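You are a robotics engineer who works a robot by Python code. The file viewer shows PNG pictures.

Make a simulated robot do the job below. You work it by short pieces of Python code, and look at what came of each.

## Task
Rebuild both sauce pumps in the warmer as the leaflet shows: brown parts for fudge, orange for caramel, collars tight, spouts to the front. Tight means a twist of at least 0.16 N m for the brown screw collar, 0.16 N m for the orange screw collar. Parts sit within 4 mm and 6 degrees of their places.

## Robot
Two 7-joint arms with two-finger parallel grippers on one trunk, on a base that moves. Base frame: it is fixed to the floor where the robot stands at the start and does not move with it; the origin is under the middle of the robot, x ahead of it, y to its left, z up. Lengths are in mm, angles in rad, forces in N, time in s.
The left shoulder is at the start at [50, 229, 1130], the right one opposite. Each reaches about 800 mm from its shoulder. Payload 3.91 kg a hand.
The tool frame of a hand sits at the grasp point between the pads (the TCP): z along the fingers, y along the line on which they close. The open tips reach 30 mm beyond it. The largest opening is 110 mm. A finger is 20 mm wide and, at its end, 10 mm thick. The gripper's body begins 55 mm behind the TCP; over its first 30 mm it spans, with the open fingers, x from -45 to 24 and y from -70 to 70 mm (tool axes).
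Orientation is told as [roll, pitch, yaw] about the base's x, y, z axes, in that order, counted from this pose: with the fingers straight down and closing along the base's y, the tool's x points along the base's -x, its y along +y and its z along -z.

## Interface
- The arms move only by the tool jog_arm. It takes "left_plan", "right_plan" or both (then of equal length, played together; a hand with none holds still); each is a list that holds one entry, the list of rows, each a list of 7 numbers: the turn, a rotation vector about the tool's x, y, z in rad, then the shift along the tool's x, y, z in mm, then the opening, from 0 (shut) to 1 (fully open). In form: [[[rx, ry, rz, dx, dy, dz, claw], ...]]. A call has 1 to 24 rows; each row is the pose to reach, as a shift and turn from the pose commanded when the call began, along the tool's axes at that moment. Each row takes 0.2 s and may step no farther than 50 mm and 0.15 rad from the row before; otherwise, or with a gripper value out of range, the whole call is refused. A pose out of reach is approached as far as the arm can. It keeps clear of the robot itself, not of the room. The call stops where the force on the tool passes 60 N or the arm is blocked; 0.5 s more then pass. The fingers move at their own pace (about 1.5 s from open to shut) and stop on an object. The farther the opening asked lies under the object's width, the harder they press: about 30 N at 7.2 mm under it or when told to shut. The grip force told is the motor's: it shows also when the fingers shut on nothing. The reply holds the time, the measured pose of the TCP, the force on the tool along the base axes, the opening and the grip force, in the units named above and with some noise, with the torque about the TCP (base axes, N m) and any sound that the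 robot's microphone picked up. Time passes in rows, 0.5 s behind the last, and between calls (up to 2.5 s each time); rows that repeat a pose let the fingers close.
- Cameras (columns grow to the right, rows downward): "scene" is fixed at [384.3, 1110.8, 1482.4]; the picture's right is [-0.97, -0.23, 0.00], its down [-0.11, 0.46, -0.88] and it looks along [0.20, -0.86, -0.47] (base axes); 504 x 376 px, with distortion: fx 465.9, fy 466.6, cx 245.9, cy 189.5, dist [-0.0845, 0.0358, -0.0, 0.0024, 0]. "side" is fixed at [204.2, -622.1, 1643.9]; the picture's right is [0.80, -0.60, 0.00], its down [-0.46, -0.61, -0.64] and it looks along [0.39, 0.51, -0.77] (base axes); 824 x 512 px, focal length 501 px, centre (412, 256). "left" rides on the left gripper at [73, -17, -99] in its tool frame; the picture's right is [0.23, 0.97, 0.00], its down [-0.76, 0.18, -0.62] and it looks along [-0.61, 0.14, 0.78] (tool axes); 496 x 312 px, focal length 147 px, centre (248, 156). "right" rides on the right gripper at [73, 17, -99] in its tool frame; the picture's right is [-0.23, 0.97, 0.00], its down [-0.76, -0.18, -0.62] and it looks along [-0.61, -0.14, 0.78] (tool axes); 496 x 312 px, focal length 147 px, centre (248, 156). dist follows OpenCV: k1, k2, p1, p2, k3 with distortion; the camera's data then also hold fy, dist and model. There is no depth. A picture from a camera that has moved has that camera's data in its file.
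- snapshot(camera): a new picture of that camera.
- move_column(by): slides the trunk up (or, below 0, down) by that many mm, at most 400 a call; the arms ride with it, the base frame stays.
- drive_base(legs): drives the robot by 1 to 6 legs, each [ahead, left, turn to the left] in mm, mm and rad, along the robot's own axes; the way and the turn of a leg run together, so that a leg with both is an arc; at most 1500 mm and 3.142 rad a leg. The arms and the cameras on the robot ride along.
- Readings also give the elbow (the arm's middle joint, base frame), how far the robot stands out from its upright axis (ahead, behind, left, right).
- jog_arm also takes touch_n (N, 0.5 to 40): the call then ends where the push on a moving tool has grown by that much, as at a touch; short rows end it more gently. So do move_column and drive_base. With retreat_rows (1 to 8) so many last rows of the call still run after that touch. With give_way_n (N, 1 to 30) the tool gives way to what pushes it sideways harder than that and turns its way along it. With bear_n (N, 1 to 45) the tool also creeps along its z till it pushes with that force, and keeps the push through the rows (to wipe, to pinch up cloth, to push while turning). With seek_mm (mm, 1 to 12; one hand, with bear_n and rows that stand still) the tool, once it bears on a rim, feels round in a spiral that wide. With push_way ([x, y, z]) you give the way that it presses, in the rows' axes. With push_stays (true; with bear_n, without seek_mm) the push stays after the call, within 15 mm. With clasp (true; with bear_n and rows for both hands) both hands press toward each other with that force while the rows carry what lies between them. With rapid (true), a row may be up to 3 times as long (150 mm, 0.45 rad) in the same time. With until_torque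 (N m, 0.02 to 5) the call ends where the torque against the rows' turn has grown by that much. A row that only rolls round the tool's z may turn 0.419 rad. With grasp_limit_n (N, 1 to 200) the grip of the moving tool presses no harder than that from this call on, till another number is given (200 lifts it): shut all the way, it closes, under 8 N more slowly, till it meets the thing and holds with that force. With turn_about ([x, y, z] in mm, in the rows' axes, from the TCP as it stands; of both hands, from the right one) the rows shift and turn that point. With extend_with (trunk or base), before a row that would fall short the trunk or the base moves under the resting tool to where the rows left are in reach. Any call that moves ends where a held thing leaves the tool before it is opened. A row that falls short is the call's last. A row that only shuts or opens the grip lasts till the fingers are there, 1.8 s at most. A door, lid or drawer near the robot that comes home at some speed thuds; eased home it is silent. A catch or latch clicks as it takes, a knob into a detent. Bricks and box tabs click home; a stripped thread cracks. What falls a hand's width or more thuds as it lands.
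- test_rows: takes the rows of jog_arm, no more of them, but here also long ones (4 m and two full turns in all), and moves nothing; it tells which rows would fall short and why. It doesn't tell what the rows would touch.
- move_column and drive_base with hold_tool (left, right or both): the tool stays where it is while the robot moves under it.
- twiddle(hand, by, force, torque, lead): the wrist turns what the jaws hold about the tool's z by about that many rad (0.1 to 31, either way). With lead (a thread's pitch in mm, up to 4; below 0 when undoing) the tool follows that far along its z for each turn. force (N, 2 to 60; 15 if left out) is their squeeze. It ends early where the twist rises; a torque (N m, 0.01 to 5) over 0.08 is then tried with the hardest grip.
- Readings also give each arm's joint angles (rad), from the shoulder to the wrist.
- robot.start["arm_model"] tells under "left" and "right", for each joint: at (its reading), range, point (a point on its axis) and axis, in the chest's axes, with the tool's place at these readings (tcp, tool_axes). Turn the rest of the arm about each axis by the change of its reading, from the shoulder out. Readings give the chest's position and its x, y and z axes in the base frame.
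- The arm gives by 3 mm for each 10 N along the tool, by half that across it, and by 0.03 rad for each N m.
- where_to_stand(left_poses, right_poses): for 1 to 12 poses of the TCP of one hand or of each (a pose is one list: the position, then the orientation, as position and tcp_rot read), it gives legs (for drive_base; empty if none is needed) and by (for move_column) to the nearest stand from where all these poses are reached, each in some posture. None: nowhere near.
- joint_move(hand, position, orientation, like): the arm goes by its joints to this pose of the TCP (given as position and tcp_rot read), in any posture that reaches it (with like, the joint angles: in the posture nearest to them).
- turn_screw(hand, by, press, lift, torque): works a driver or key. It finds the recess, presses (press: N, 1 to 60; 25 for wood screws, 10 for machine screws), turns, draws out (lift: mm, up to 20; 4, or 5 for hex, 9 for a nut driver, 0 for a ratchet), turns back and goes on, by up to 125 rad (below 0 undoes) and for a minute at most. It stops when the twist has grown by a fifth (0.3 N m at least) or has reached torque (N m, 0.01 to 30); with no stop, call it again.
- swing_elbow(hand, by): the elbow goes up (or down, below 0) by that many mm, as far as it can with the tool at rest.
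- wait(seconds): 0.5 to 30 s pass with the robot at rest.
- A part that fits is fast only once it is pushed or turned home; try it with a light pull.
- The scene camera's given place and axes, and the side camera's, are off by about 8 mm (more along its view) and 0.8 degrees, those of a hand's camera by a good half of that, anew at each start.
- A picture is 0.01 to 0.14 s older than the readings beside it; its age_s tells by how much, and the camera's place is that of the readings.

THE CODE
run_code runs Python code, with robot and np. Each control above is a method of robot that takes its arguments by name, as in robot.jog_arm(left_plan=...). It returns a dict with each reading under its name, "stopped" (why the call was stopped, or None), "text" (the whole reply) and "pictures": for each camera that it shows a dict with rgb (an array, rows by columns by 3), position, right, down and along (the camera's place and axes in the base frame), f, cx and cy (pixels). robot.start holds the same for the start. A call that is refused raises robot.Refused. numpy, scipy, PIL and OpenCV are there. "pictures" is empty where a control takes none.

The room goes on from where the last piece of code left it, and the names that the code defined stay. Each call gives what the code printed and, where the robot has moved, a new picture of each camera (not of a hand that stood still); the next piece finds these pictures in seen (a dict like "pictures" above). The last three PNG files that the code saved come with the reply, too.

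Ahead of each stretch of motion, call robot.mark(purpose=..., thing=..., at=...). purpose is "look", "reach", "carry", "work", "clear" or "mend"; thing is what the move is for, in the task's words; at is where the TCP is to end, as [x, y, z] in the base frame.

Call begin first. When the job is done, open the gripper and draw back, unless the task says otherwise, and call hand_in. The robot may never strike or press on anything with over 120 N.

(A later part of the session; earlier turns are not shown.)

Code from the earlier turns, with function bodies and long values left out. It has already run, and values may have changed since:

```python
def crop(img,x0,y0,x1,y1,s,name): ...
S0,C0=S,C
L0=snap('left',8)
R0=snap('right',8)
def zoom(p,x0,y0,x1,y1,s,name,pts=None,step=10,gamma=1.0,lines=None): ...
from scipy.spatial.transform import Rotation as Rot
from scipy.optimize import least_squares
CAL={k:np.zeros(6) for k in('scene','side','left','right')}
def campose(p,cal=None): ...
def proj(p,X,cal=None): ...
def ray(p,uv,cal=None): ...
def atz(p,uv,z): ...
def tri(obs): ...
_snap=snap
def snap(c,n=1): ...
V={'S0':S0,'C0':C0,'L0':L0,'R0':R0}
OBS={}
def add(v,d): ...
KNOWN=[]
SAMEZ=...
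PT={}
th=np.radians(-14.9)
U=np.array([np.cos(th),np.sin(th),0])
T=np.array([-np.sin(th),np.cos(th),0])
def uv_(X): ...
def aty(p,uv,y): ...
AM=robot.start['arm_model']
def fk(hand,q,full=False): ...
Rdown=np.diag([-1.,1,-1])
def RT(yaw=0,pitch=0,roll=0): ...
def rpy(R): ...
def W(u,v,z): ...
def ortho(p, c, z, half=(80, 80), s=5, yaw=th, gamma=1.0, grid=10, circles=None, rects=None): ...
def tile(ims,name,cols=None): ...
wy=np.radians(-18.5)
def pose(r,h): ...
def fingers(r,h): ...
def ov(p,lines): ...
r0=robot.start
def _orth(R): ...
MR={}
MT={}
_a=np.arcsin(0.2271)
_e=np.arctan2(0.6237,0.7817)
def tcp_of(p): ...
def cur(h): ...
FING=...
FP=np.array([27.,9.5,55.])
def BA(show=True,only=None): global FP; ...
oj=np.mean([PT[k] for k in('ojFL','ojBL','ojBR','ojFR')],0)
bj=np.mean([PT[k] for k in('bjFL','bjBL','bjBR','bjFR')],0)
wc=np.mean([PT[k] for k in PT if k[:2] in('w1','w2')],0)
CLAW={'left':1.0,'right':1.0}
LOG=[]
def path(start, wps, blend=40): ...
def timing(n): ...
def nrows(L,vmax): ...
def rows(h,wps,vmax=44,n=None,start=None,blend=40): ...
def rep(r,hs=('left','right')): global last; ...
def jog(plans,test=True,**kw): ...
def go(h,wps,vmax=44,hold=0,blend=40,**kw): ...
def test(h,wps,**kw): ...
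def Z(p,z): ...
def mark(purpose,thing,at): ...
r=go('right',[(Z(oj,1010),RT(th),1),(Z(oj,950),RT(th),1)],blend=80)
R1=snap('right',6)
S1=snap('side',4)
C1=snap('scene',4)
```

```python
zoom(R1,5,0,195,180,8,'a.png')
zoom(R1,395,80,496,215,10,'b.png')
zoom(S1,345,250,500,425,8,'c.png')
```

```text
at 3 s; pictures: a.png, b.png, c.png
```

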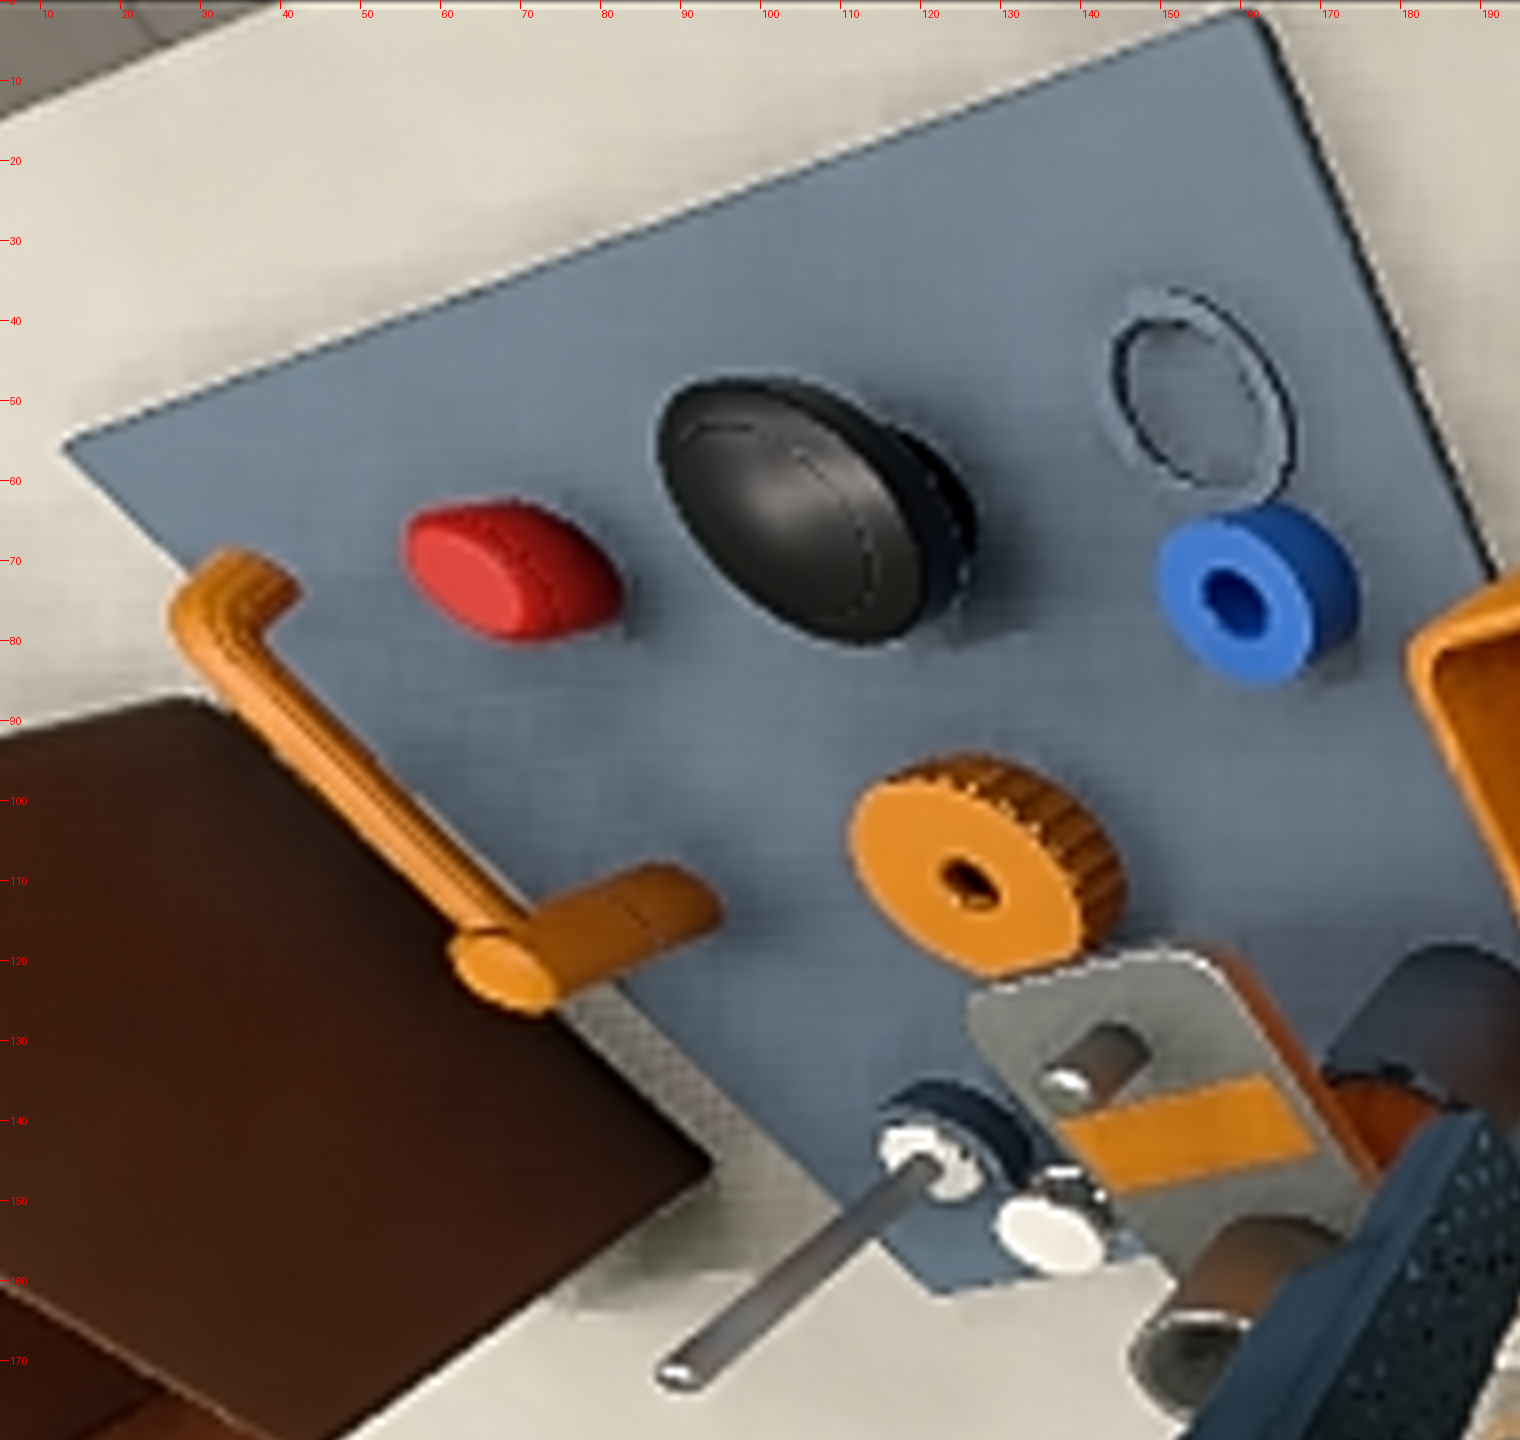

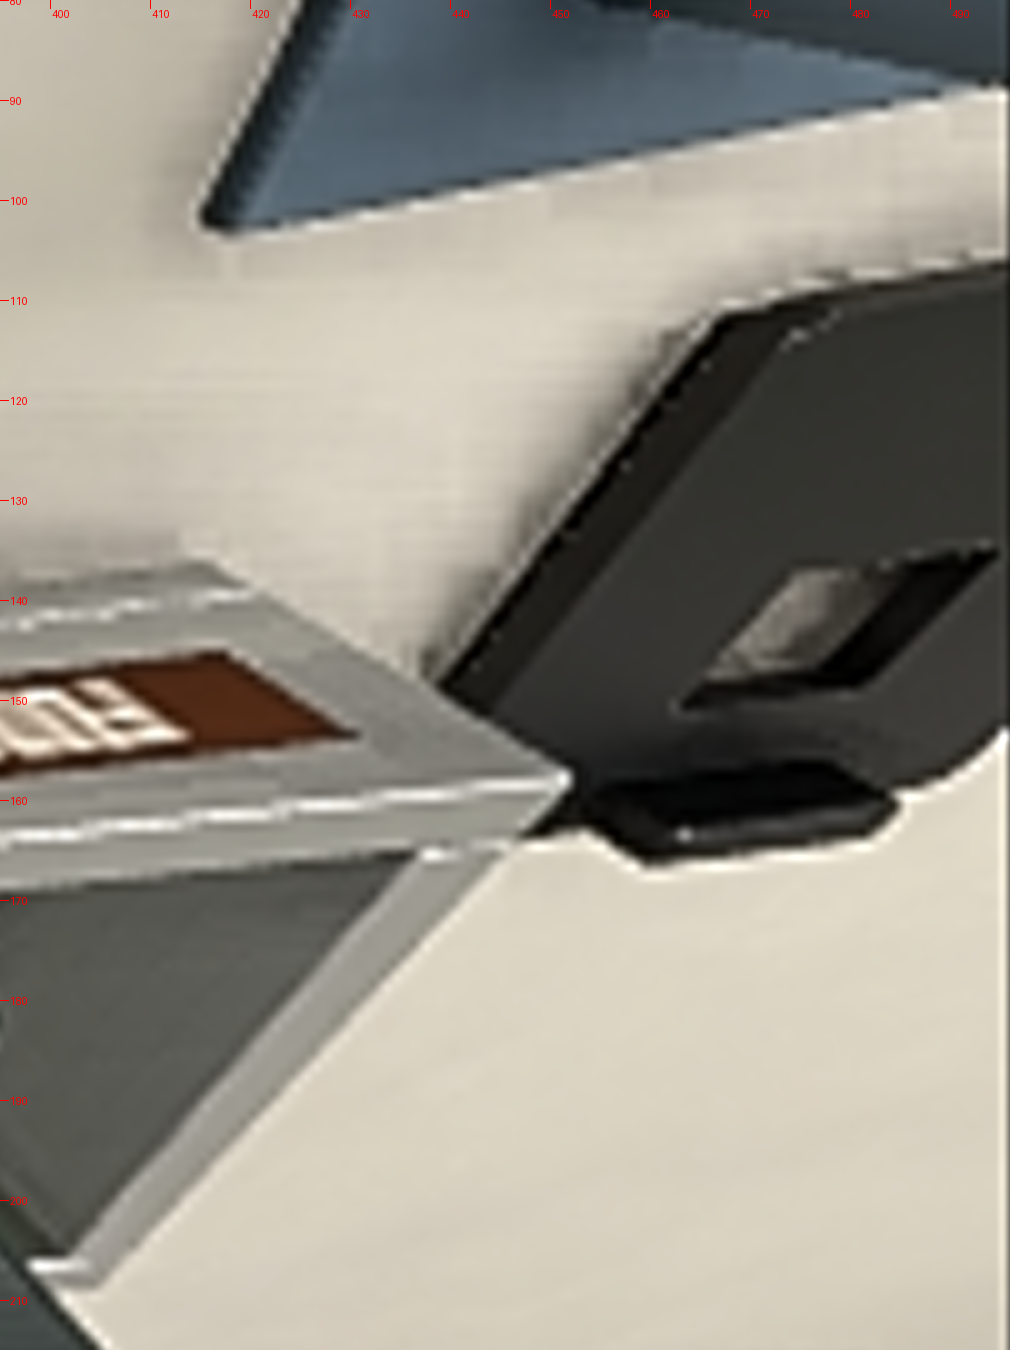

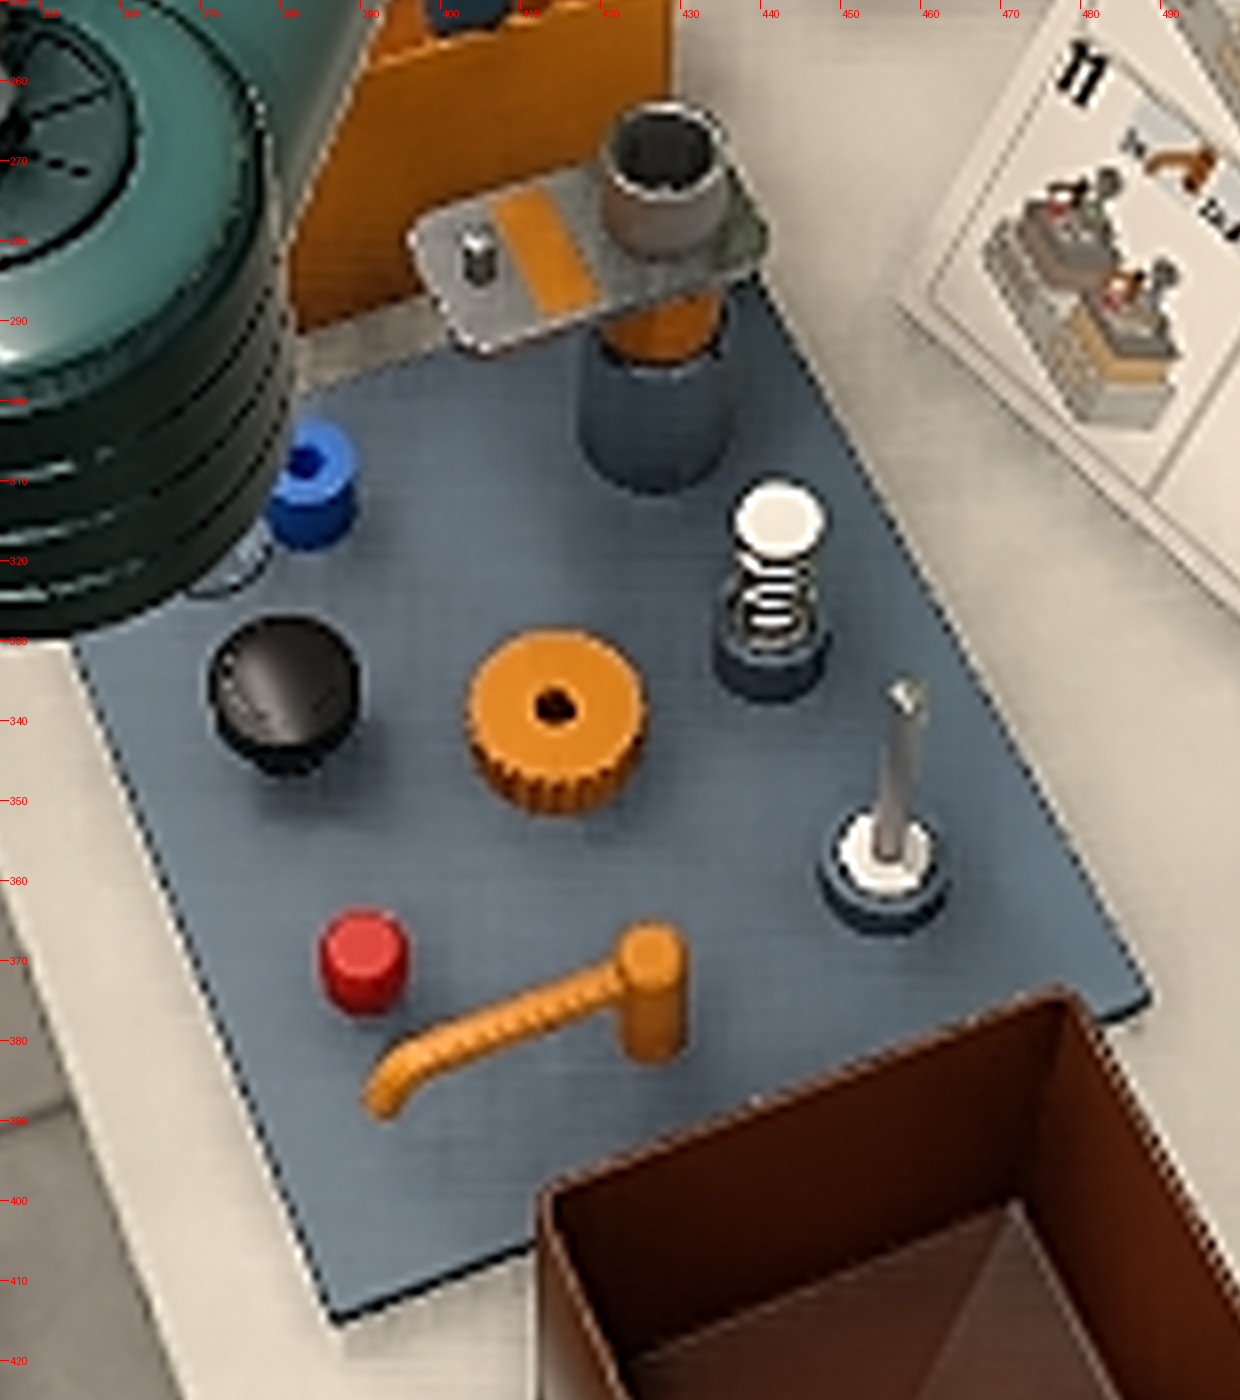

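```python
def zp(x0,y0,s,**k): return {n:(x0+v[0]/s,y0+v[1]/s,*v[2:]) for n,v in k.items()}
add('R1',zp(5,0,8,t2FR=(58,446,.6),t2FL=(1250,2,.8),t2BR=(935,1298,.6),blue=(1235,602),col2=(969,884),red2=(463,579),sp2=(504,972),spr2=(1049,1235),pl2=(677,1373),ring2=(1199,404),stud2=(1063,1087)))
add('R1',zp(395,80,10,t1BR=(232,233,.7),w1FL=(418,851,.8),w1BL=(70,1256,.8)))
add('S0',zp(345,250,8,red2=(364,941),t2FR=(335,1314),stud2=(478,238)))
for k in ('ojFL','ojBL','ojBR','ojFR'): OBS[k].pop('L0',None)
def base_pose(p,dv=None):
    R=_orth(np.array([p['right'],p['down'],p['along']],float).T); o=np.array(p['position'],float)
    dv=p.get('dv') if dv is None else dv
    if dv is not None:
        h=p['cam']; Rt=R@MR[h].T; t=o-Rt@MT[h]
        Rt=Rot.from_rotvec(dv[3:]).as_matrix()@Rt; t=t+dv[:3]; R=Rt@MR[h]; o=t+Rt@MT[h]
    return o,R
def campose(p,cal=None):
    c=(CAL if cal is None else cal)[p['cam']]; o,R=base_pose(p)
    return o+R@c[:3], R@Rot.from_rotvec(c[3:]).as_matrix()
def tcp_of(p):
    h=p['cam']; o,Rc=base_pose(p); R=Rc@MR[h].T; return o-R@MT[h],R
from scipy.sparse import lil_matrix
SC=np.array([1,1,1,.001,.001,.001])
def BA(show=True,only=None):
    global FP
    names=[k for k in OBS if len(OBS[k])>=2]; cams=list(CAL)
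    X0=np.array([tri([(V[v],uv) for v,uv in OBS[k].items()]) for k in names]); idx={k:i for i,k in enumerate(names)}
    byv={}
    for k in names:
        for v,uv in OBS[k].items(): byv.setdefault(v,[]).append((idx[k],uv[0],uv[1],uv[2] if len(uv)>2 else (1.5 if k[1]=='j' else 0.4)))
    byv={v:np.array(a) for v,a in byv.items()}
    hv=[v for v in V if V[v]['cam'] in('left','right') and (v in byv or any(v==q[1] for q in FING))]; n0=27+6*len(hv)
    def f(x):
        cal={c:x[6*i:6*i+6]*SC for i,c in enumerate(cams)}; X=x[n0:].reshape(-1,3); r=[]; fp=x[24:27]
        for i,v in enumerate(hv): V[v]['dv']=x[27+6*i:33+6*i]*SC; r.append(x[27+6*i:33+6*i]/[.5,.5,.5,1.5,1.5,1.5])
        for v,a in byv.items(): r.append(((proj(V[v],X[a[:,0].astype(int)],cal)-a[:,1:3])/a[:,3:4]).ravel())
        for v,b,(sx,sy),uv,sg in FING:
            p,R=tcp_of(V[b]); r.append((proj(V[v],p+R@np.array([sx*fp[1],sy*fp[2],fp[0]]),cal)[0]-uv)/sg)
        r.append((fp-[29,9.5,55])/[3,1,1])
        for c in cams:
            s=1 if c in('scene','side') else .55
            r.append(cal[c]/(np.array([5,5,9,.009,.009,.009])*s))
        for g in SAMEZ:
            z=X[[idx[k] for k in g if k in idx],2]; r.append((z-z.mean())/0.5)
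        return np.concatenate(r)
    x0=np.r_[np.concatenate([CAL[c]/SC for c in cams]),FP,np.concatenate([V[v].get('dv',np.zeros(6))/SC for v in hv]),X0.ravel()]
    s=least_squares(f,x0,loss='soft_l1',f_scale=1.5,max_nfev=25,ftol=1e-5); f(s.x)
    for i,c in enumerate(cams): CAL[c]=s.x[6*i:6*i+6]*SC; print(c,s.x[6*i:6*i+6])
    FP=s.x[24:27]; print('finger',FP); print({v:np.round(V[v]['dv']/SC,1).tolist() for v in hv})
    X=s.x[n0:].reshape(-1,3)
    for k in names:
        PT[k]=X[idx[k]]
        if show and (only is None or any(v in OBS[k] for v in only)): print(k,PT[k],' '.join(f"{v}:{np.linalg.norm(proj(V[v],PT[k])[0]-uv[:2]):.1f}" for v,uv in OBS[k].items()))
    print('cost',s.cost,len(s.fun))
BA(only=['R1'])
oj=np.mean([PT[k] for k in('ojFL','ojBL','ojBR','ojFR')],0); bj=np.mean([PT[k] for k in('bjFL','bjBL','bjBR','bjFR')],0); wc=np.mean([PT[k] for k in PT if k[:2] in('w1','w2')],0)
print(oj,bj,wc)
tile([ortho(p,oj,oj[2],(70,60),4,rects=[(0,0,58,48)]) for p in (S0,L0,R1)],'a.png')
```

```text
scene [ 2.4  4.3 -0.3 13.7 -8.3 11.7]
side [-0.  -0.6 -7.1 -5.9 -3.  -0.6]
left [-0.8 -1.3  4.7 -0.7 -0.4 -2.8]
right [ 1.  -0.1 -1.5 -2.8  1.3 -1.6]
finger [26.4  9.2 55.6]
{'L0': [0.3, -0.3, 0.1, -0.1, -0.2, -0.2], 'R0': [0.1, -0.2, 0.2, -0.7, -0.5, -0.1], 'R1': [-0.3, 0.4, -0.4, 0.9, 0.2, -0.0]}
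t1BR [706.7 175.6 807.8] S0:0.2 L0:0.2 R1:0.5
blue [ 482.4 -154.3  830.7] S0:0.2 C0:0.2 R0:0.1 R1:0.2
col2 [ 492.3 -242.8  825.8] S0:0.2 C0:0.1 R0:0.1 R1:0.2
spr2 [ 547.4 -254.4  868.9] S0:0.1 R0:0.1 R1:0.1
pl2 [ 530.7 -316.8  892.6] S0:0.1 C0:0.1 R0:0.1 R1:0.1
sp2 [ 463.8 -314.8  847.7] S0:0.2 C0:0.4 R0:0.1 R1:0.1
t2BR [ 561.6 -376.4  807.8] S0:0.1 R0:0.1 R1:0.3
w1FL [792.4 166.8 870.2] S0:0.2 C0:0.2 R1:0.3
w1BL [905.4 129.2 870.4] S0:0.0 C0:0.1 R1:0.3
red2 [ 420.  -266.3  828.5] C0:0.1 R0:0.5 R1:0.2 S0:0.2
t2FL [ 427.6 -104.3  807.9] C0:0.1 R0:0.3 R1:0.2
t2FR [ 369.8 -325.7  807.9] C0:0.4 R0:0.3 R1:0.4 S0:0.1
ring2 [ 456.8 -148.6  809.2] C0:0.3 R0:0.3 R1:0.2
stud2 [ 520.5 -175.1  913.5] R1:0.0 S0:0.0
cost 24.549896278536547 341
[569.9 -69.1 900.7] [ 441.4 -424.   900.7] [808.8  28.  870.3]
at 3 s; pictures: a.png
```

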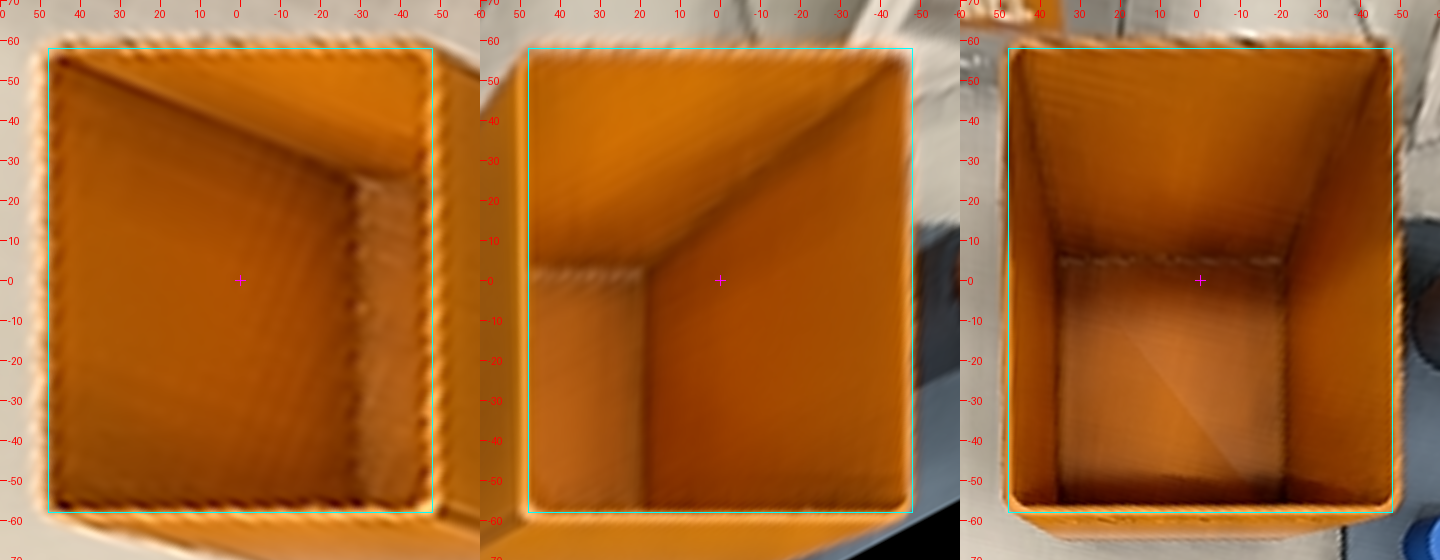

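```python
ojc=oj+0.3*U-0.7*T
def grip_rows(rs,c,k=2): 
    l=rs[-1][:6] if rs else [0]*6
    return rs+[l+[c]]*k
rs=rows('right',[(Z(ojc,904),RT(th),1)],vmax=20)
rs=rs+[rs[-1]]; r=jog({'right':grip_rows(rs,0.8,2)})
R2=snap('right',4); zoom(R2,100,0,400,220,4,'a.png',step=20)
```

```text
t 4.7 stopped: None
right p [567.2 -68.7 902.1] read [569.1, -70.3, 904.2] rpy(deg) [0.3, 0.1, -15.3] F [0.3, 0.2, -0.9] M [-0.02, 0.0, 0.02] w 99.8 g 29.8 
   q [1.522, 0.234, -1.607, 1.079, -1.588, 1.503, -2.028] elbow [357.4, -281.9, 1111.6]
right joints allow a turn about the tool's z of: [5.061, -0.873] | robot x, y, heading: [-1.6, 0.0, 0.001] | chest position: [-0.5, 0.6, 1129.2]
at 5 s; pictures: scene, right, side, a.png
```

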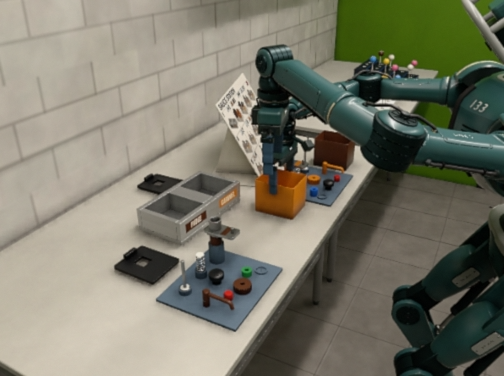

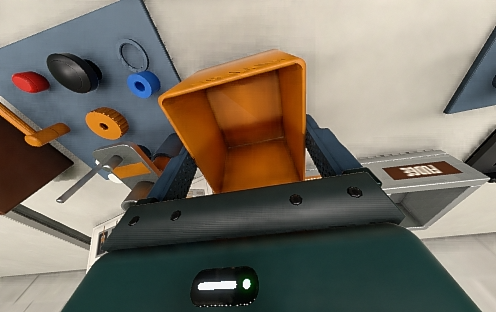

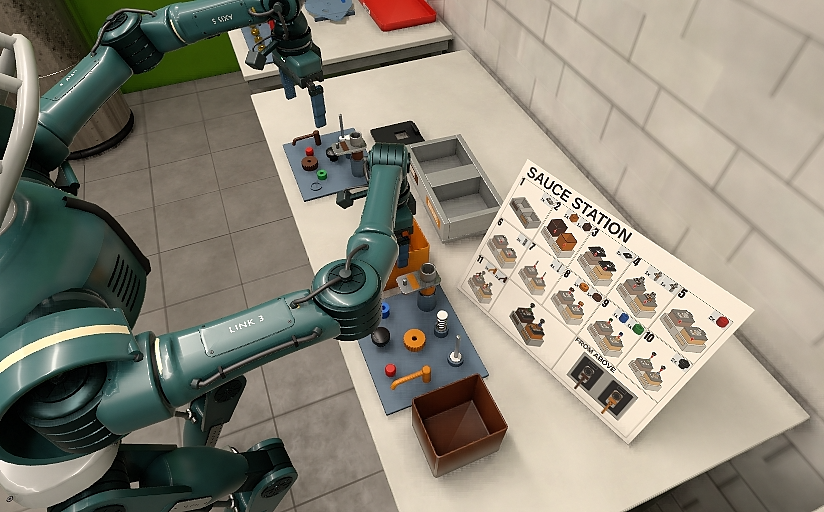

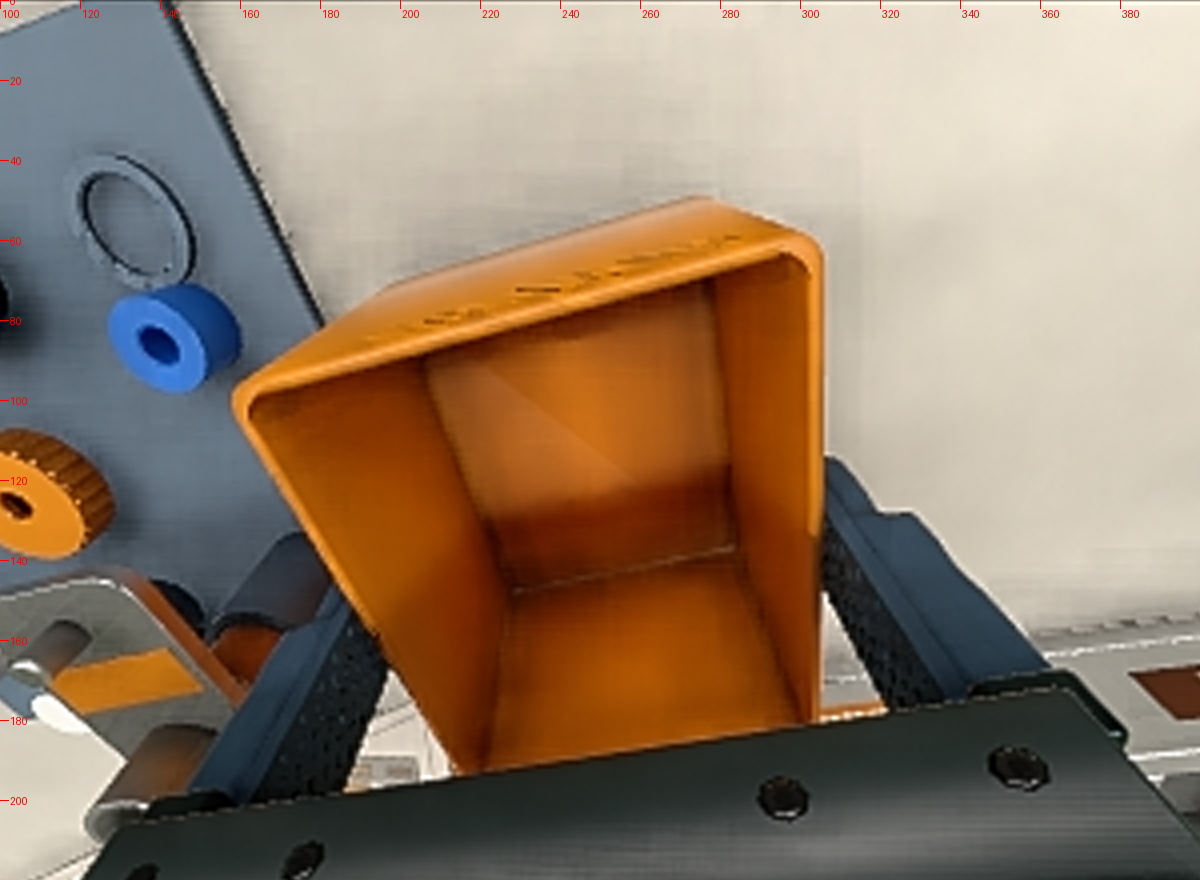

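```python
print(last['text'])
print(last['pictures'].keys() if last.get('pictures') else None)
if last.get('pictures'): 
    p=dict(last['pictures']['right']); p['cam']='right'; print(tcp_of(p)[0])
p=dict(seen['right']); p['cam']='right'; print(tcp_of(p)[0], rpy(tcp_of(p)[1])*1000)
for q,c in (([1.597, 0.229, -1.581, 1.077, -1.55, 1.581, -2.035],[-0.5, 0.6, 1129.2]),(last['right_joint angles'],last['chest position'])):
    p,R=fk('right',q); print(p+c,np.degrees(rpy(R)))
for l in LOG: print(l[1],np.degrees(rpy(l[2]))*10,l[3][0],np.degrees(rpy(l[3][1]))*10)
print(ojc)
```

```text
time: 4.7
left_position: [546.7, 190.4, 1089.3]
left_tcp_rot: [0.0, 0.001, 0.0]
left_wrist_force: [-0.2, 0.0, 0.2]
left_mean force: [0.22, 0.03, -0.06]
left_moment: [-0.03, -0.01, 0.0]
left_gripper_width: 110.1
left_gripper_force: 0.1
left_joint angles: [1.813, 0.529, -1.48, 1.23, -1.44, 1.84, -2.412]
left_elbow: [317.6, 368.0, 1201.3]
right_position: [569.1, -70.3, 904.2]
right_tcp_rot: [0.002, 0.0, -0.266]
right_wrist_force: [0.3, 0.2, -0.9]
right_mean force: [-0.2, -0.17, 0.11]
right_moment: [-0.02, 0.0, 0.02]
right_gripper_width: 99.8
right_gripper_force: 29.8
right_joint angles: [1.522, 0.234, -1.607, 1.079, -1.588, 1.503, -2.028]
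right_elbow: [357.4, -281.9, 1111.6]
right joints allow a turn about the tool's z of: [5.061, -0.873]
trunk travel left (down, up): [-350.0, 153.0]
robot x, y, heading: [-1.6, 0.0, 0.001]
stands out: [617.0, 295.0, 433.0, 345.0]
chest position: [-0.5, 0.6, 1129.2]
chest axes: [[1.0, 0.0, 0.0], [0.0, 1.0, 0.0], [0.0, 0.0, 1.0]]
None
[567.2 -68.7 902.1] [   4.8    0.9 -266.8]
[569.5 -68.2 950. ] [ -0.2  -0.1 -14.8]
[568.7 -69.1 903.9] [  0.2   0.  -15.3]
[570.3 -69.2 949.8] [  -1.7   -1.7 -148.1] [570.3 -69.7 949.8] [  -4.    -2.3 -148.4]
[567.2 -68.7 902.1] [   2.7    0.5 -152.8] [569.1 -70.3 904.2] [   1.1    0.  -152.4]
[570.1 -69.8 900.7]
at 5 s; pictures: none, as the robot has not moved
```

```python
def setpose(p,tp):
    h=p['cam']; t,Rt=tp; R=Rt@MR[h]; p['position']=t+Rt@MT[h]; p['right'],p['down'],p['along']=R.T; p.pop('dv',None)
def cur(h): return pose(last,h)
def snap(c,n=1):
    p=_snap(c,n); p['cam']=c; p.pop('all')
    if c in('left','right'): setpose(p,cur(c)); p['w']=last[c+'_gripper_width']
    return p
def rep(r,hs=('left','right')):
    global last; last=r
    print('t',r.get('time'),'stopped:',r['stopped'])
    for h in hs:
        p,R=cur(h)
        print(h,'p',p,'rpy(deg)',np.round(np.degrees(rpy(R)),1).tolist(),'F',r[h+'_wrist_force'],'Fm',r.get(h+'_mean force'),'M',r[h+'_moment'],'w',r[h+'_gripper_width'],'g',r[h+'_gripper_force'],'\n   q',r.get(h+'_joint angles'),'elbow',r.get(h+'_elbow'))
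    known=('position','tcp_rot','wrist_force','mean force','moment','gripper_width','gripper_force','joint angles','elbow')
    extra=[l for l in r['text'].split('\n') if not l.startswith(tuple(h+'_'+k for h in('left','right') for k in known)+('time','trunk','stands','chest axes'))]
    print(' | '.join(extra))
setpose(L0,pose(r0,'left')); setpose(R0,pose(r0,'right')); setpose(R1,LOG[0][3]); setpose(R2,LOG[1][3]); V['R2']=R2
import inspect
DVS=np.array([.3,.3,.3,.8,.8,.8])
def BA(show=True,only=None):
    global FP
    names=[k for k in OBS if len(OBS[k])>=2]; cams=list(CAL)
    X0=np.array([tri([(V[v],uv) for v,uv in OBS[k].items()]) for k in names]); idx={k:i for i,k in enumerate(names)}
    byv={}
    for k in names:
        for v,uv in OBS[k].items(): byv.setdefault(v,[]).append((idx[k],uv[0],uv[1],uv[2] if len(uv)>2 else (1.5 if k[1]=='j' else 0.4)))
    byv={v:np.array(a) for v,a in byv.items()}
    hv=[v for v in V if V[v]['cam'] in('left','right') and (v in byv or any(v==q[1] for q in FING))]; n0=27+6*len(hv)
    def f(x):
        cal={c:x[6*i:6*i+6]*SC for i,c in enumerate(cams)}; X=x[n0:].reshape(-1,3); r=[]; fp=x[24:27]
        for i,v in enumerate(hv): V[v]['dv']=x[27+6*i:33+6*i]*SC; r.append(x[27+6*i:33+6*i]/DVS)
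        for v,a in byv.items(): r.append(((proj(V[v],X[a[:,0].astype(int)],cal)-a[:,1:3])/a[:,3:4]).ravel())
        for v,b,(sx,sy),uv,sg in FING:
            p,R=tcp_of(V[b]); r.append((proj(V[v],p+R@np.array([sx*fp[1],sy*fp[2],fp[0]]),cal)[0]-uv)/sg)
        r.append((fp-[29,9.5,55])/[3,1,1])
        for c in cams:
            s=1 if c in('scene','side') else .55
            r.append(cal[c]/(np.array([5,5,9,.009,.009,.009])*s))
        for g in SAMEZ:
            z=X[[idx[k] for k in g if k in idx],2]; r.append((z-z.mean())/0.5)
        return np.concatenate(r)
    x0=np.r_[np.concatenate([CAL[c]/SC for c in cams]),FP,np.concatenate([V[v].get('dv',np.zeros(6))/SC for v in hv]),X0.ravel()]
    s=least_squares(f,x0,loss='soft_l1',f_scale=1.5,max_nfev=25,ftol=1e-5); f(s.x)
    for i,c in enumerate(cams): CAL[c]=s.x[6*i:6*i+6]*SC; print(c,s.x[6*i:6*i+6])
    FP=s.x[24:27]; print('finger',FP); print({v:np.round(V[v]['dv']/SC,1).tolist() for v in hv})
    X=s.x[n0:].reshape(-1,3)
    for k in names:
        PT[k]=X[idx[k]]
        if show and (only is None or any(v in OBS[k] for v in only)): print(k,PT[k],' '.join(f"{v}:{np.linalg.norm(proj(V[v],PT[k])[0]-uv[:2]):.1f}" for v,uv in OBS[k].items()))
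    print('cost',s.cost,len(s.fun))
add('R2',zp(100,0,4,blue=(160,345,.6),col2=(16,505,.6),ring2=(133,222,.6)))
BA(only=['R1'])
oj=np.mean([PT[k] for k in('ojFL','ojBL','ojBR','ojFR')],0); bj=np.mean([PT[k] for k in('bjFL','bjBL','bjBR','bjFR')],0); wc=np.mean([PT[k] for k in PT if k[:2] in('w1','w2')],0)
print(oj,bj,wc)
tp=cur('right')[0]
tile([ortho(p,tp,oj[2],(70,60),5,rects=[(0,0,60,50)]) for p in (R1,R2)],'a.png')
def ik(h,p,R,chest,head,q0=None,sw=None):
    Rb=Rot.from_euler('z',head).as_matrix(); pl=Rb.T@(np.array(p)-chest); Rl=Rb.T@R
    q0=np.array(AM[h]['at'] if q0 is None else q0); rg=np.array(AM[h]['range'])
    def f(q):
        a,b=fk(h,q); return np.r_[a-pl,200*Rot.from_matrix(b@Rl.T).as_rotvec(),0.5*(q-q0)]
    s=least_squares(f,np.clip(q0,rg[:,0]+.06,rg[:,1]-.06),bounds=(rg[:,0]+.05,rg[:,1]-.05))
    pts=fk(h,s.x,True)[2]
    return np.linalg.norm(s.fun[:6]),s.x,Rb@pts[3]+chest
for (u0,v0,hd,dz) in [(215,263,15,0),(215,263,20,-40)]:
    ch=W(u0,v0,1130+dz); print('stand',ch,hd)
    for n,X,yaw in [('w2',W(768,161,910),wy),('w2 up',W(768,161,1000),wy),('w1',W(778,311,910),wy),('bj',Z(bj,904),th),('bjup',Z(bj,1050),th),('mid',W(620,-100,1050),th),('lid2',W(965,131,834),th)]:
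        e,q,el=ik('right',X,RT(yaw),ch,np.radians(hd)); print(n,round(e,1),np.round(q,2).tolist(),uv_(el))
```

```text
scene [ 1.6  4.3  1.7 14.8 -7.6 12.7]
side [-0.3 -0.4 -8.2 -6.  -1.7 -0.4]
left [-0.7 -1.3  4.2 -2.8 -1.4 -2. ]
right [ 0.8 -0.5 -1.9 -7.   2.1  0.7]
finger [26.   9.3 55.7]
{'L0': [0.1, -0.1, 0.1, -0.0, -0.1, -0.1], 'R0': [0.1, -0.1, 0.2, -0.4, -0.4, -0.0], 'R1': [-0.3, 0.1, -0.1, 0.3, 0.3, 0.0], 'R2': [0.0, 0.1, -0.1, 0.2, -0.1, -0.1]}
t1BR [707.2 173.6 808.5] S0:0.3 L0:0.2 R1:0.6
blue [ 482.8 -155.7  831.3] S0:0.3 C0:0.1 R0:0.2 R1:0.1 R2:0.5
col2 [ 492.4 -244.3  826.8] S0:0.2 C0:0.1 R0:0.1 R1:0.2 R2:0.3
spr2 [ 547.5 -255.9  869.9] S0:0.1 R0:0.1 R1:0.1
pl2 [ 530.5 -318.3  893.8] S0:0.1 C0:0.2 R0:0.2 R1:0.1
sp2 [ 463.7 -316.2  848.7] S0:0.2 C0:0.4 R0:0.1 R1:0.1
t2BR [ 561.5 -378.   808.6] S0:0.1 R0:0.1 R1:0.7
w1FL [792.7 164.9 871. ] S0:0.2 C0:0.2 R1:0.2
w1BL [905.7 127.4 871.4] S0:0.0 C0:0.1 R1:0.5
red2 [ 420.1 -267.5  829.2] C0:0.1 R0:0.6 R1:0.1 S0:0.2
t2FL [ 428.2 -105.5  808.5] C0:0.1 R0:0.2 R1:0.1
t2FR [ 369.8 -326.9  808.6] C0:0.3 R0:0.3 R1:0.4 S0:0.1
ring2 [ 457.1 -149.8  810.2] C0:0.2 R0:0.3 R1:0.5 R2:0.6
stud2 [ 520.5 -176.4  914. ] R1:0.1 S0:0.1
cost 29.504201935788313 353
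[570.2 -70.5 901.4] [ 441.3 -425.2  901.4] [809.   26.2 871.2]
stand [ 275.4  198.9 1130. ] 15
w2 0.0 [1.31, 1.23, -1.35, 1.83, -1.66, 1.57, -1.97] [ 617.7  -99.3 1102.7]
w2 up 0.0 [1.46, 1.21, -1.24, 1.82, -1.55, 1.8, -1.96] [ 623.4  -93.7 1122.2]
w1 0.0 [1.38, 0.78, -1.39, 1.55, -1.71, 1.62, -1.79] [ 674.4   29.  1088.7]
bj 57.8 [0.98, 2.49, -1.74, 1.98, -1.57, 0.92, -2.95] [ 304.4 -185.8 1257. ]
bjup 72.1 [1.59, 2.47, -1.21, 1.87, -1.56, 1.96, -2.95] [ 276.7 -206.1 1132.3]
mid 0.0 [1.66, 2.16, -1.22, 2.13, -1.38, 1.96, -2.62] [ 370.9 -221.2 1123.3]
lid2 0.0 [1.35, 0.67, -1.46, 0.45, -1.62, 1.4, -2.84] [ 677.1   61.6 1075.4]
stand [ 275.4  198.9 1090. ] 20
w2 0.0 [1.37, 1.39, -1.32, 1.91, -1.58, 1.64, -1.95] [ 620.9 -100.4 1080.1]
w2 up 0.0 [1.52, 1.34, -1.19, 1.85, -1.49, 1.89, -1.94] [ 631.1  -88.4 1093. ]
w1 0.0 [1.42, 0.92, -1.33, 1.65, -1.65, 1.7, -1.75] [ 686.8   26.9 1063.4]
bj 78.3 [0.77, 2.52, -1.73, 1.94, -1.44, 0.85, -2.95] [ 361.  -155.4 1259.3]
bjup 87.2 [1.46, 2.52, -1.12, 1.75, -1.5, 1.96, -2.95] [ 303.9 -193.5 1124.6]
mid 0.0 [1.47, 2.31, -1.0, 2.08, -1.25, 1.96, -2.68] [ 364.4 -204.5 1121.1]
lid2 0.0 [1.37, 0.92, -1.42, 0.75, -1.65, 1.48, -2.71] [ 685.2   24.9 1052.8]
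at 5 s; pictures: a.png
```

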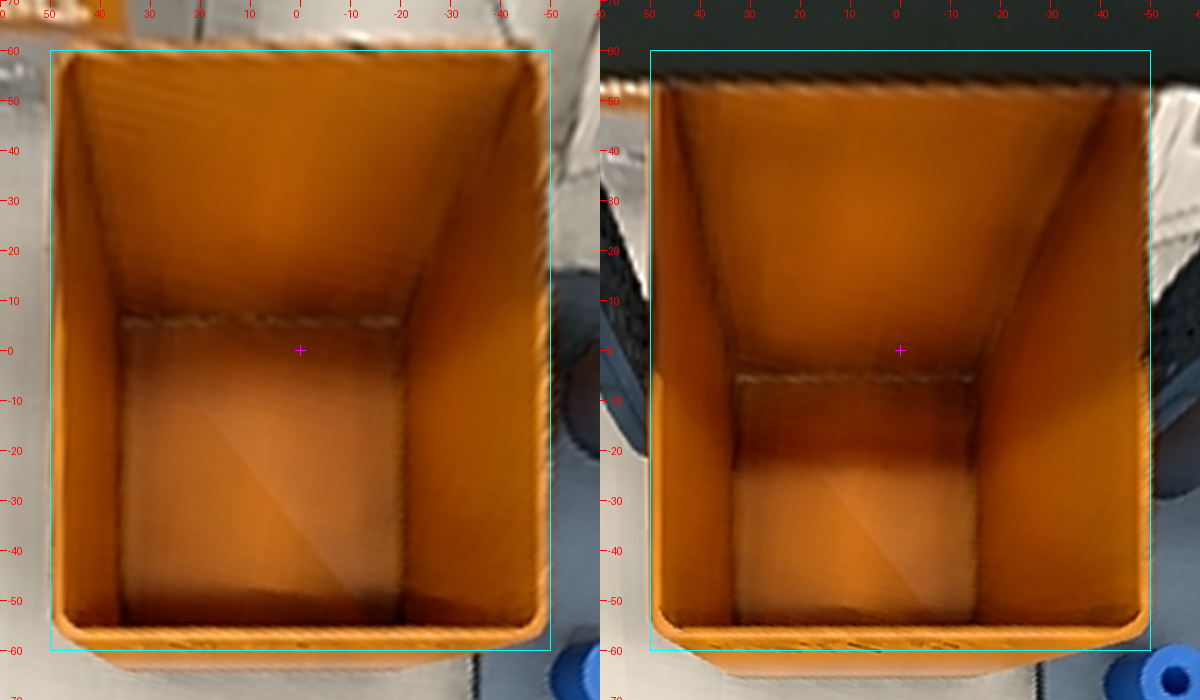

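```python
for uu in (840,860,880,900,930):
  for vv in (100,200):
    r=robot.where_to_stand(left_poses=[[*W(uu,vv+229,940),0,0,th]],right_poses=[[*W(uu,vv-229,940),0,0,th]])
    print(uu,vv,r['legs'],r['by'], None if not r['legs'] else uv_(np.array([r['legs'][0][0],r['legs'][0][1],0])))
def RTt(yaw,tilt): # tilt>0: fingers point ahead
    return Rot.from_euler('z',yaw).as_matrix()@Rot.from_euler('y',-tilt).as_matrix()@Rdown
for u0 in (220,):
 for hd in (0,5,10,15):
  for v0 in (150,190,230):
    ch=W(u0,v0,1110); out=[]
    for n,X,R in [('w1',W(778,311,910),RT(wy)),('w1up',W(778,311,1020),RT(wy)),('bj',Z(bj,904),RT(th)),('bjup',Z(bj,1020),RT(th)),('lid2',W(960,131,834),RT(th)),('lid2t',W(953,131,834),RTt(th,.2))]:
        e,q,el=ik('right',X,R,ch,np.radians(hd)); out.append(f'{n}:{e:.0f}')
    print(u0,hd,v0,out)
```

```text
840 100 [[300.0, 75.0, 0.0], [0.0, 0.0, -0.262]] 0.0 [270.6 149.6   0. ]
840 200 [[300.0, 75.0, 0.0], [0.0, 0.0, -0.262]] 0.0 [270.6 149.6   0. ]
860 100 [[300.0, 75.0, 0.0], [0.0, 0.0, -0.262]] 0.0 [270.6 149.6   0. ]
860 200 [[300.0, 75.0, 0.0], [0.0, 0.0, -0.262]] 0.0 [270.6 149.6   0. ]
880 100 [[300.0, 75.0, 0.0], [0.0, 0.0, -0.262]] 0.0 [270.6 149.6   0. ]
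880 200 [[300.0, 75.0, 0.0], [0.0, 0.0, -0.262]] 0.0 [270.6 149.6   0. ]
900 100 None None None
900 200 None None None
930 100 None None None
930 200 None None None
220 0 150 ['w1:0', 'w1up:0', 'bj:0', 'bjup:0', 'lid2:40', 'lid2t:10']
220 0 190 ['w1:0', 'w1up:0', 'bj:9', 'bjup:5', 'lid2:33', 'lid2t:2']
220 0 230 ['w1:0', 'w1up:0', 'bj:27', 'bjup:28', 'lid2:27', 'lid2t:0']
220 5 150 ['w1:0', 'w1up:0', 'bj:0', 'bjup:0', 'lid2:26', 'lid2t:0']
220 5 190 ['w1:0', 'w1up:0', 'bj:16', 'bjup:13', 'lid2:18', 'lid2t:0']
220 5 230 ['w1:0', 'w1up:0', 'bj:34', 'bjup:36', 'lid2:13', 'lid2t:0']
220 10 150 ['w1:0', 'w1up:0', 'bj:6', 'bjup:0', 'lid2:12', 'lid2t:0']
220 10 190 ['w1:0', 'w1up:0', 'bj:24', 'bjup:23', 'lid2:5', 'lid2t:0']
220 10 230 ['w1:0', 'w1up:0', 'bj:41', 'bjup:45', 'lid2:0', 'lid2t:0']
220 15 150 ['w1:0', 'w1up:0', 'bj:23', 'bjup:12', 'lid2:0', 'lid2t:0']
220 15 190 ['w1:0', 'w1up:0', 'bj:35', 'bjup:33', 'lid2:0', 'lid2t:0']
220 15 230 ['w1:0', 'w1up:0', 'bj:50', 'bjup:55', 'lid2:0', 'lid2t:0']
at 5 s; pictures: scene, side
```

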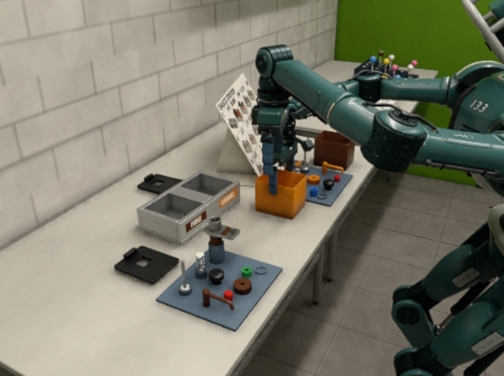

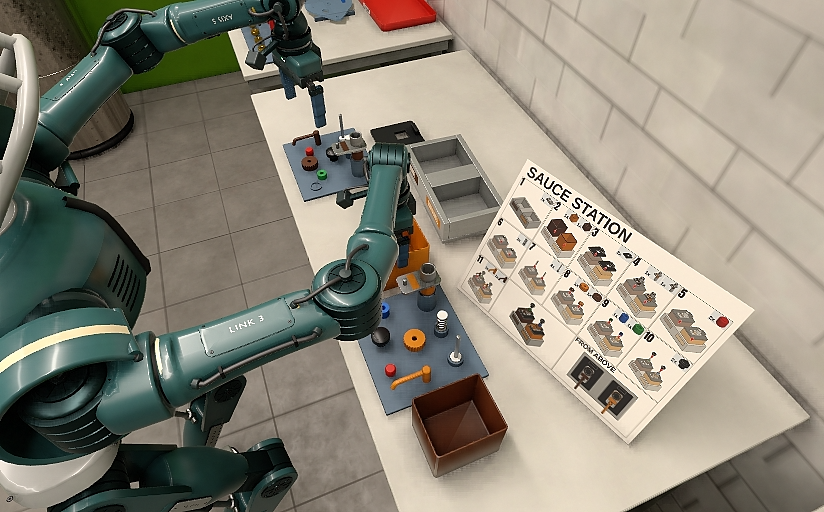

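```python
for u0 in (245,265):
 for hd in (0,4,8):
  for v0 in (130,160,190):
   for cz in (1130,1080):
    ch=W(u0,v0,cz); out=[]
    for n,X,R in [('w1',W(778,311,910),RT(wy)),('bj',Z(bj,904),RT(th)),('bjup',Z(bj,1050),RT(th)),('mid',W(640,-100,1050),RT(th)),('lid2',W(960,131,834),RT(th)),('lid2t',W(955,131,834),RTt(th,.12))]:
        e,q,el=ik('right',X,R,ch,np.radians(hd)); out.append(f'{n}:{e:.0f}'+(str(np.round(q[[1,3,6]],2).tolist()) if n in('bj','lid2t') else ''))
    print(u0,hd,v0,cz,*out)
```

```text
245 0 130 1130 w1:0 bj:0[2.24, 2.29, -2.82] bjup:0 mid:0 lid2:30 lid2t:11[-0.02, 0.13, -2.71]
245 0 130 1080 w1:0 bj:0[2.25, 2.3, -2.83] bjup:0 mid:0 lid2:25 lid2t:6[-0.02, 0.13, -2.72]
245 0 160 1130 w1:0 bj:0[2.26, 2.2, -2.94] bjup:0 mid:0 lid2:23 lid2t:4[0.03, 0.13, -2.76]
245 0 160 1080 w1:0 bj:0[2.27, 2.21, -2.94] bjup:0 mid:0 lid2:18 lid2t:0[0.09, 0.27, -2.7]
245 0 190 1130 w1:0 bj:11[2.25, 2.14, -2.95] bjup:9 mid:0 lid2:17 lid2t:0[0.17, 0.32, -2.71]
245 0 190 1080 w1:0 bj:13[2.26, 2.14, -2.95] bjup:10 mid:0 lid2:12 lid2t:0[0.25, 0.49, -2.63]
245 4 130 1130 w1:0 bj:0[2.37, 2.3, -2.88] bjup:0 mid:0 lid2:18 lid2t:0[0.11, 0.26, -2.65]
245 4 130 1080 w1:0 bj:0[2.38, 2.31, -2.88] bjup:0 mid:0 lid2:13 lid2t:0[0.21, 0.45, -2.56]
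245 4 160 1130 w1:0 bj:4[2.37, 2.22, -2.95] bjup:0 mid:0 lid2:11 lid2t:0[0.28, 0.5, -2.58]
245 4 160 1080 w1:0 bj:5[2.38, 2.23, -2.95] bjup:0 mid:5 lid2:7 lid2t:0[0.33, 0.61, -2.53]
245 4 190 1130 w1:0 bj:17[2.36, 2.16, -2.95] bjup:16 mid:0 lid2:6 lid2t:0[0.39, 0.62, -2.56]
245 4 190 1080 w1:0 bj:20[2.37, 2.16, -2.95] bjup:18 mid:0 lid2:1 lid2t:0[0.43, 0.71, -2.53]
245 8 130 1130 w1:0 bj:0[2.5, 2.3, -2.94] bjup:0 mid:0 lid2:6 lid2t:0[0.36, 0.6, -2.48]
245 8 130 1080 w1:0 bj:0[2.51, 2.31, -2.94] bjup:0 mid:0 lid2:2 lid2t:0[0.4, 0.69, -2.44]
245 8 160 1130 w1:0 bj:10[2.47, 2.24, -2.95] bjup:7 mid:0 lid2:0 lid2t:0[0.46, 0.71, -2.47]
245 8 160 1080 w1:0 bj:13[2.49, 2.24, -2.95] bjup:9 mid:0 lid2:0 lid2t:0[0.5, 0.79, -2.44]
245 8 190 1130 w1:0 bj:23[2.46, 2.18, -2.95] bjup:24 mid:0 lid2:0 lid2t:0[0.55, 0.8, -2.48]
245 8 190 1080 w1:0 bj:27[2.48, 2.18, -2.95] bjup:26 mid:0 lid2:0 lid2t:0[0.59, 0.86, -2.46]
265 0 130 1130 w1:0 bj:0[2.32, 2.34, -2.86] bjup:0 mid:0 lid2:16 lid2t:0[0.08, 0.35, -2.59]
265 0 130 1080 w1:0 bj:0[2.33, 2.34, -2.86] bjup:0 mid:0 lid2:11 lid2t:0[0.15, 0.5, -2.52]
265 0 160 1130 w1:0 bj:1[2.32, 2.25, -2.95] bjup:0 mid:0 lid2:9 lid2t:0[0.22, 0.55, -2.53]
265 0 160 1080 w1:0 bj:3[2.34, 2.26, -2.95] bjup:0 mid:0 lid2:4 lid2t:0[0.27, 0.65, -2.49]
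265 0 190 1130 w1:0 bj:14[2.31, 2.19, -2.95] bjup:12 mid:0 lid2:3 lid2t:0[0.33, 0.67, -2.52]
265 0 190 1080 w1:0 bj:17[2.32, 2.19, -2.95] bjup:14 mid:8 lid2:0 lid2t:0[0.37, 0.75, -2.49]
265 4 130 1130 w1:0 bj:0[2.45, 2.34, -2.91] bjup:0 mid:0 lid2:4 lid2t:0[0.29, 0.64, -2.44]
265 4 130 1080 w1:0 bj:0[2.46, 2.35, -2.92] bjup:0 mid:0 lid2:0 lid2t:0[0.33, 0.72, -2.41]
265 4 160 1130 w1:0 bj:7[2.43, 2.27, -2.95] bjup:3 mid:0 lid2:0 lid2t:0[0.39, 0.75, -2.43]
265 4 160 1080 w1:0 bj:10[2.45, 2.28, -2.95] bjup:5 mid:0 lid2:0 lid2t:0[0.43, 0.82, -2.41]
265 4 190 1130 w1:0 bj:20[2.41, 2.21, -2.95] bjup:20 mid:0 lid2:0 lid2t:0[0.48, 0.83, -2.44]
265 4 190 1080 w1:0 bj:24[2.44, 2.21, -2.95] bjup:22 mid:0 lid2:0 lid2t:0[0.52, 0.9, -2.42]
265 8 130 1130 w1:0 bj:4[2.52, 2.34, -2.95] bjup:0 mid:0 lid2:0 lid2t:0[0.45, 0.81, -2.36]
265 8 130 1080 w1:0 bj:12[2.52, 2.32, -2.94] bjup:0 mid:0 lid2:0 lid2t:0[0.48, 0.88, -2.34]
265 8 160 1130 w1:0 bj:14[2.52, 2.28, -2.95] bjup:12 mid:0 lid2:0 lid2t:0[0.54, 0.9, -2.36]
265 8 160 1080 w1:0 bj:20[2.52, 2.26, -2.95] bjup:14 mid:0 lid2:0 lid2t:0[0.57, 0.96, -2.35]
265 8 190 1130 w1:0 bj:26[2.51, 2.22, -2.95] bjup:29 mid:0 lid2:0 lid2t:0[0.63, 0.97, -2.38]
265 8 190 1080 w1:0 bj:33[2.52, 2.2, -2.95] bjup:30 mid:0 lid2:0 lid2t:0[0.66, 1.02, -2.37]
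at 5 s; pictures: none, as the robot has not moved
```

```python
Uw=np.array([np.cos(wy),np.sin(wy),0]); Tw=np.array([-np.sin(wy),np.cos(wy),0])
w1=wc+75*Tw; w2=wc-75*Tw; print(w1,w2)
def Rz(a): return Rot.from_euler('z',a).as_matrix()
def basepose(): b=last['robot x, y, heading']; return np.array([b[0],b[1],0.]),b[2]
def leg_to(B,hd):
    b,a=basepose(); d=Rz(-a)@(Z(B,0)-b); t=hd-a
    if abs(t)>1e-4:  # constant twist arc
        Vm=np.array([[np.sin(t),-(1-np.cos(t))],[1-np.cos(t),np.sin(t)]])/t; d2=np.linalg.solve(Vm,d[:2])
    else: d2=d[:2]
    return [float(d2[0]),float(d2[1]),float(t)]
def before(B,hd,p,R):
    b,a=basepose(); M=Rz(a-hd); return b+M@(np.array(p)-Z(B,0)), M@R
B1=W(255,138,0); H1=np.radians(-2)
p,R=before(B1,H1,Z(w2,1035),RT(wy)); print(p,leg_to(B1,H1))
mark('carry','orange jar',Z(w2,910))
tp,Rc=cur('right')
r=go('right',[(Z(tp,1020),Rc,.8),(p,R,.8)],vmax=30,blend=45)
```

```text
[832.8  97.3 871.2] [785.2 -44.9 871.2]
[ 505.4  -94.6 1035. ] [282.33542486139413, 72.59139598226388, -0.03590658503988659]
t 6.9 stopped: None
right p [ 505.4  -92.7 1035.3] rpy(deg) [0.0, 0.1, -16.3] F [0.0, -0.6, -1.2] Fm None M [0.02, -0.02, -0.02] w 99.8 g 29.9 
   q [1.756, 0.422, -1.527, 1.44, -1.415, 1.709, -1.826] elbow [335.6, -338.1, 1179.8]
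right joints allow a turn about the tool's z of: [4.887, -1.047] | robot x, y, heading: [-1.6, 0.0, 0.001] | chest position: [0.7, -0.2, 1128.1]
at 7 s; pictures: scene, right, side
```

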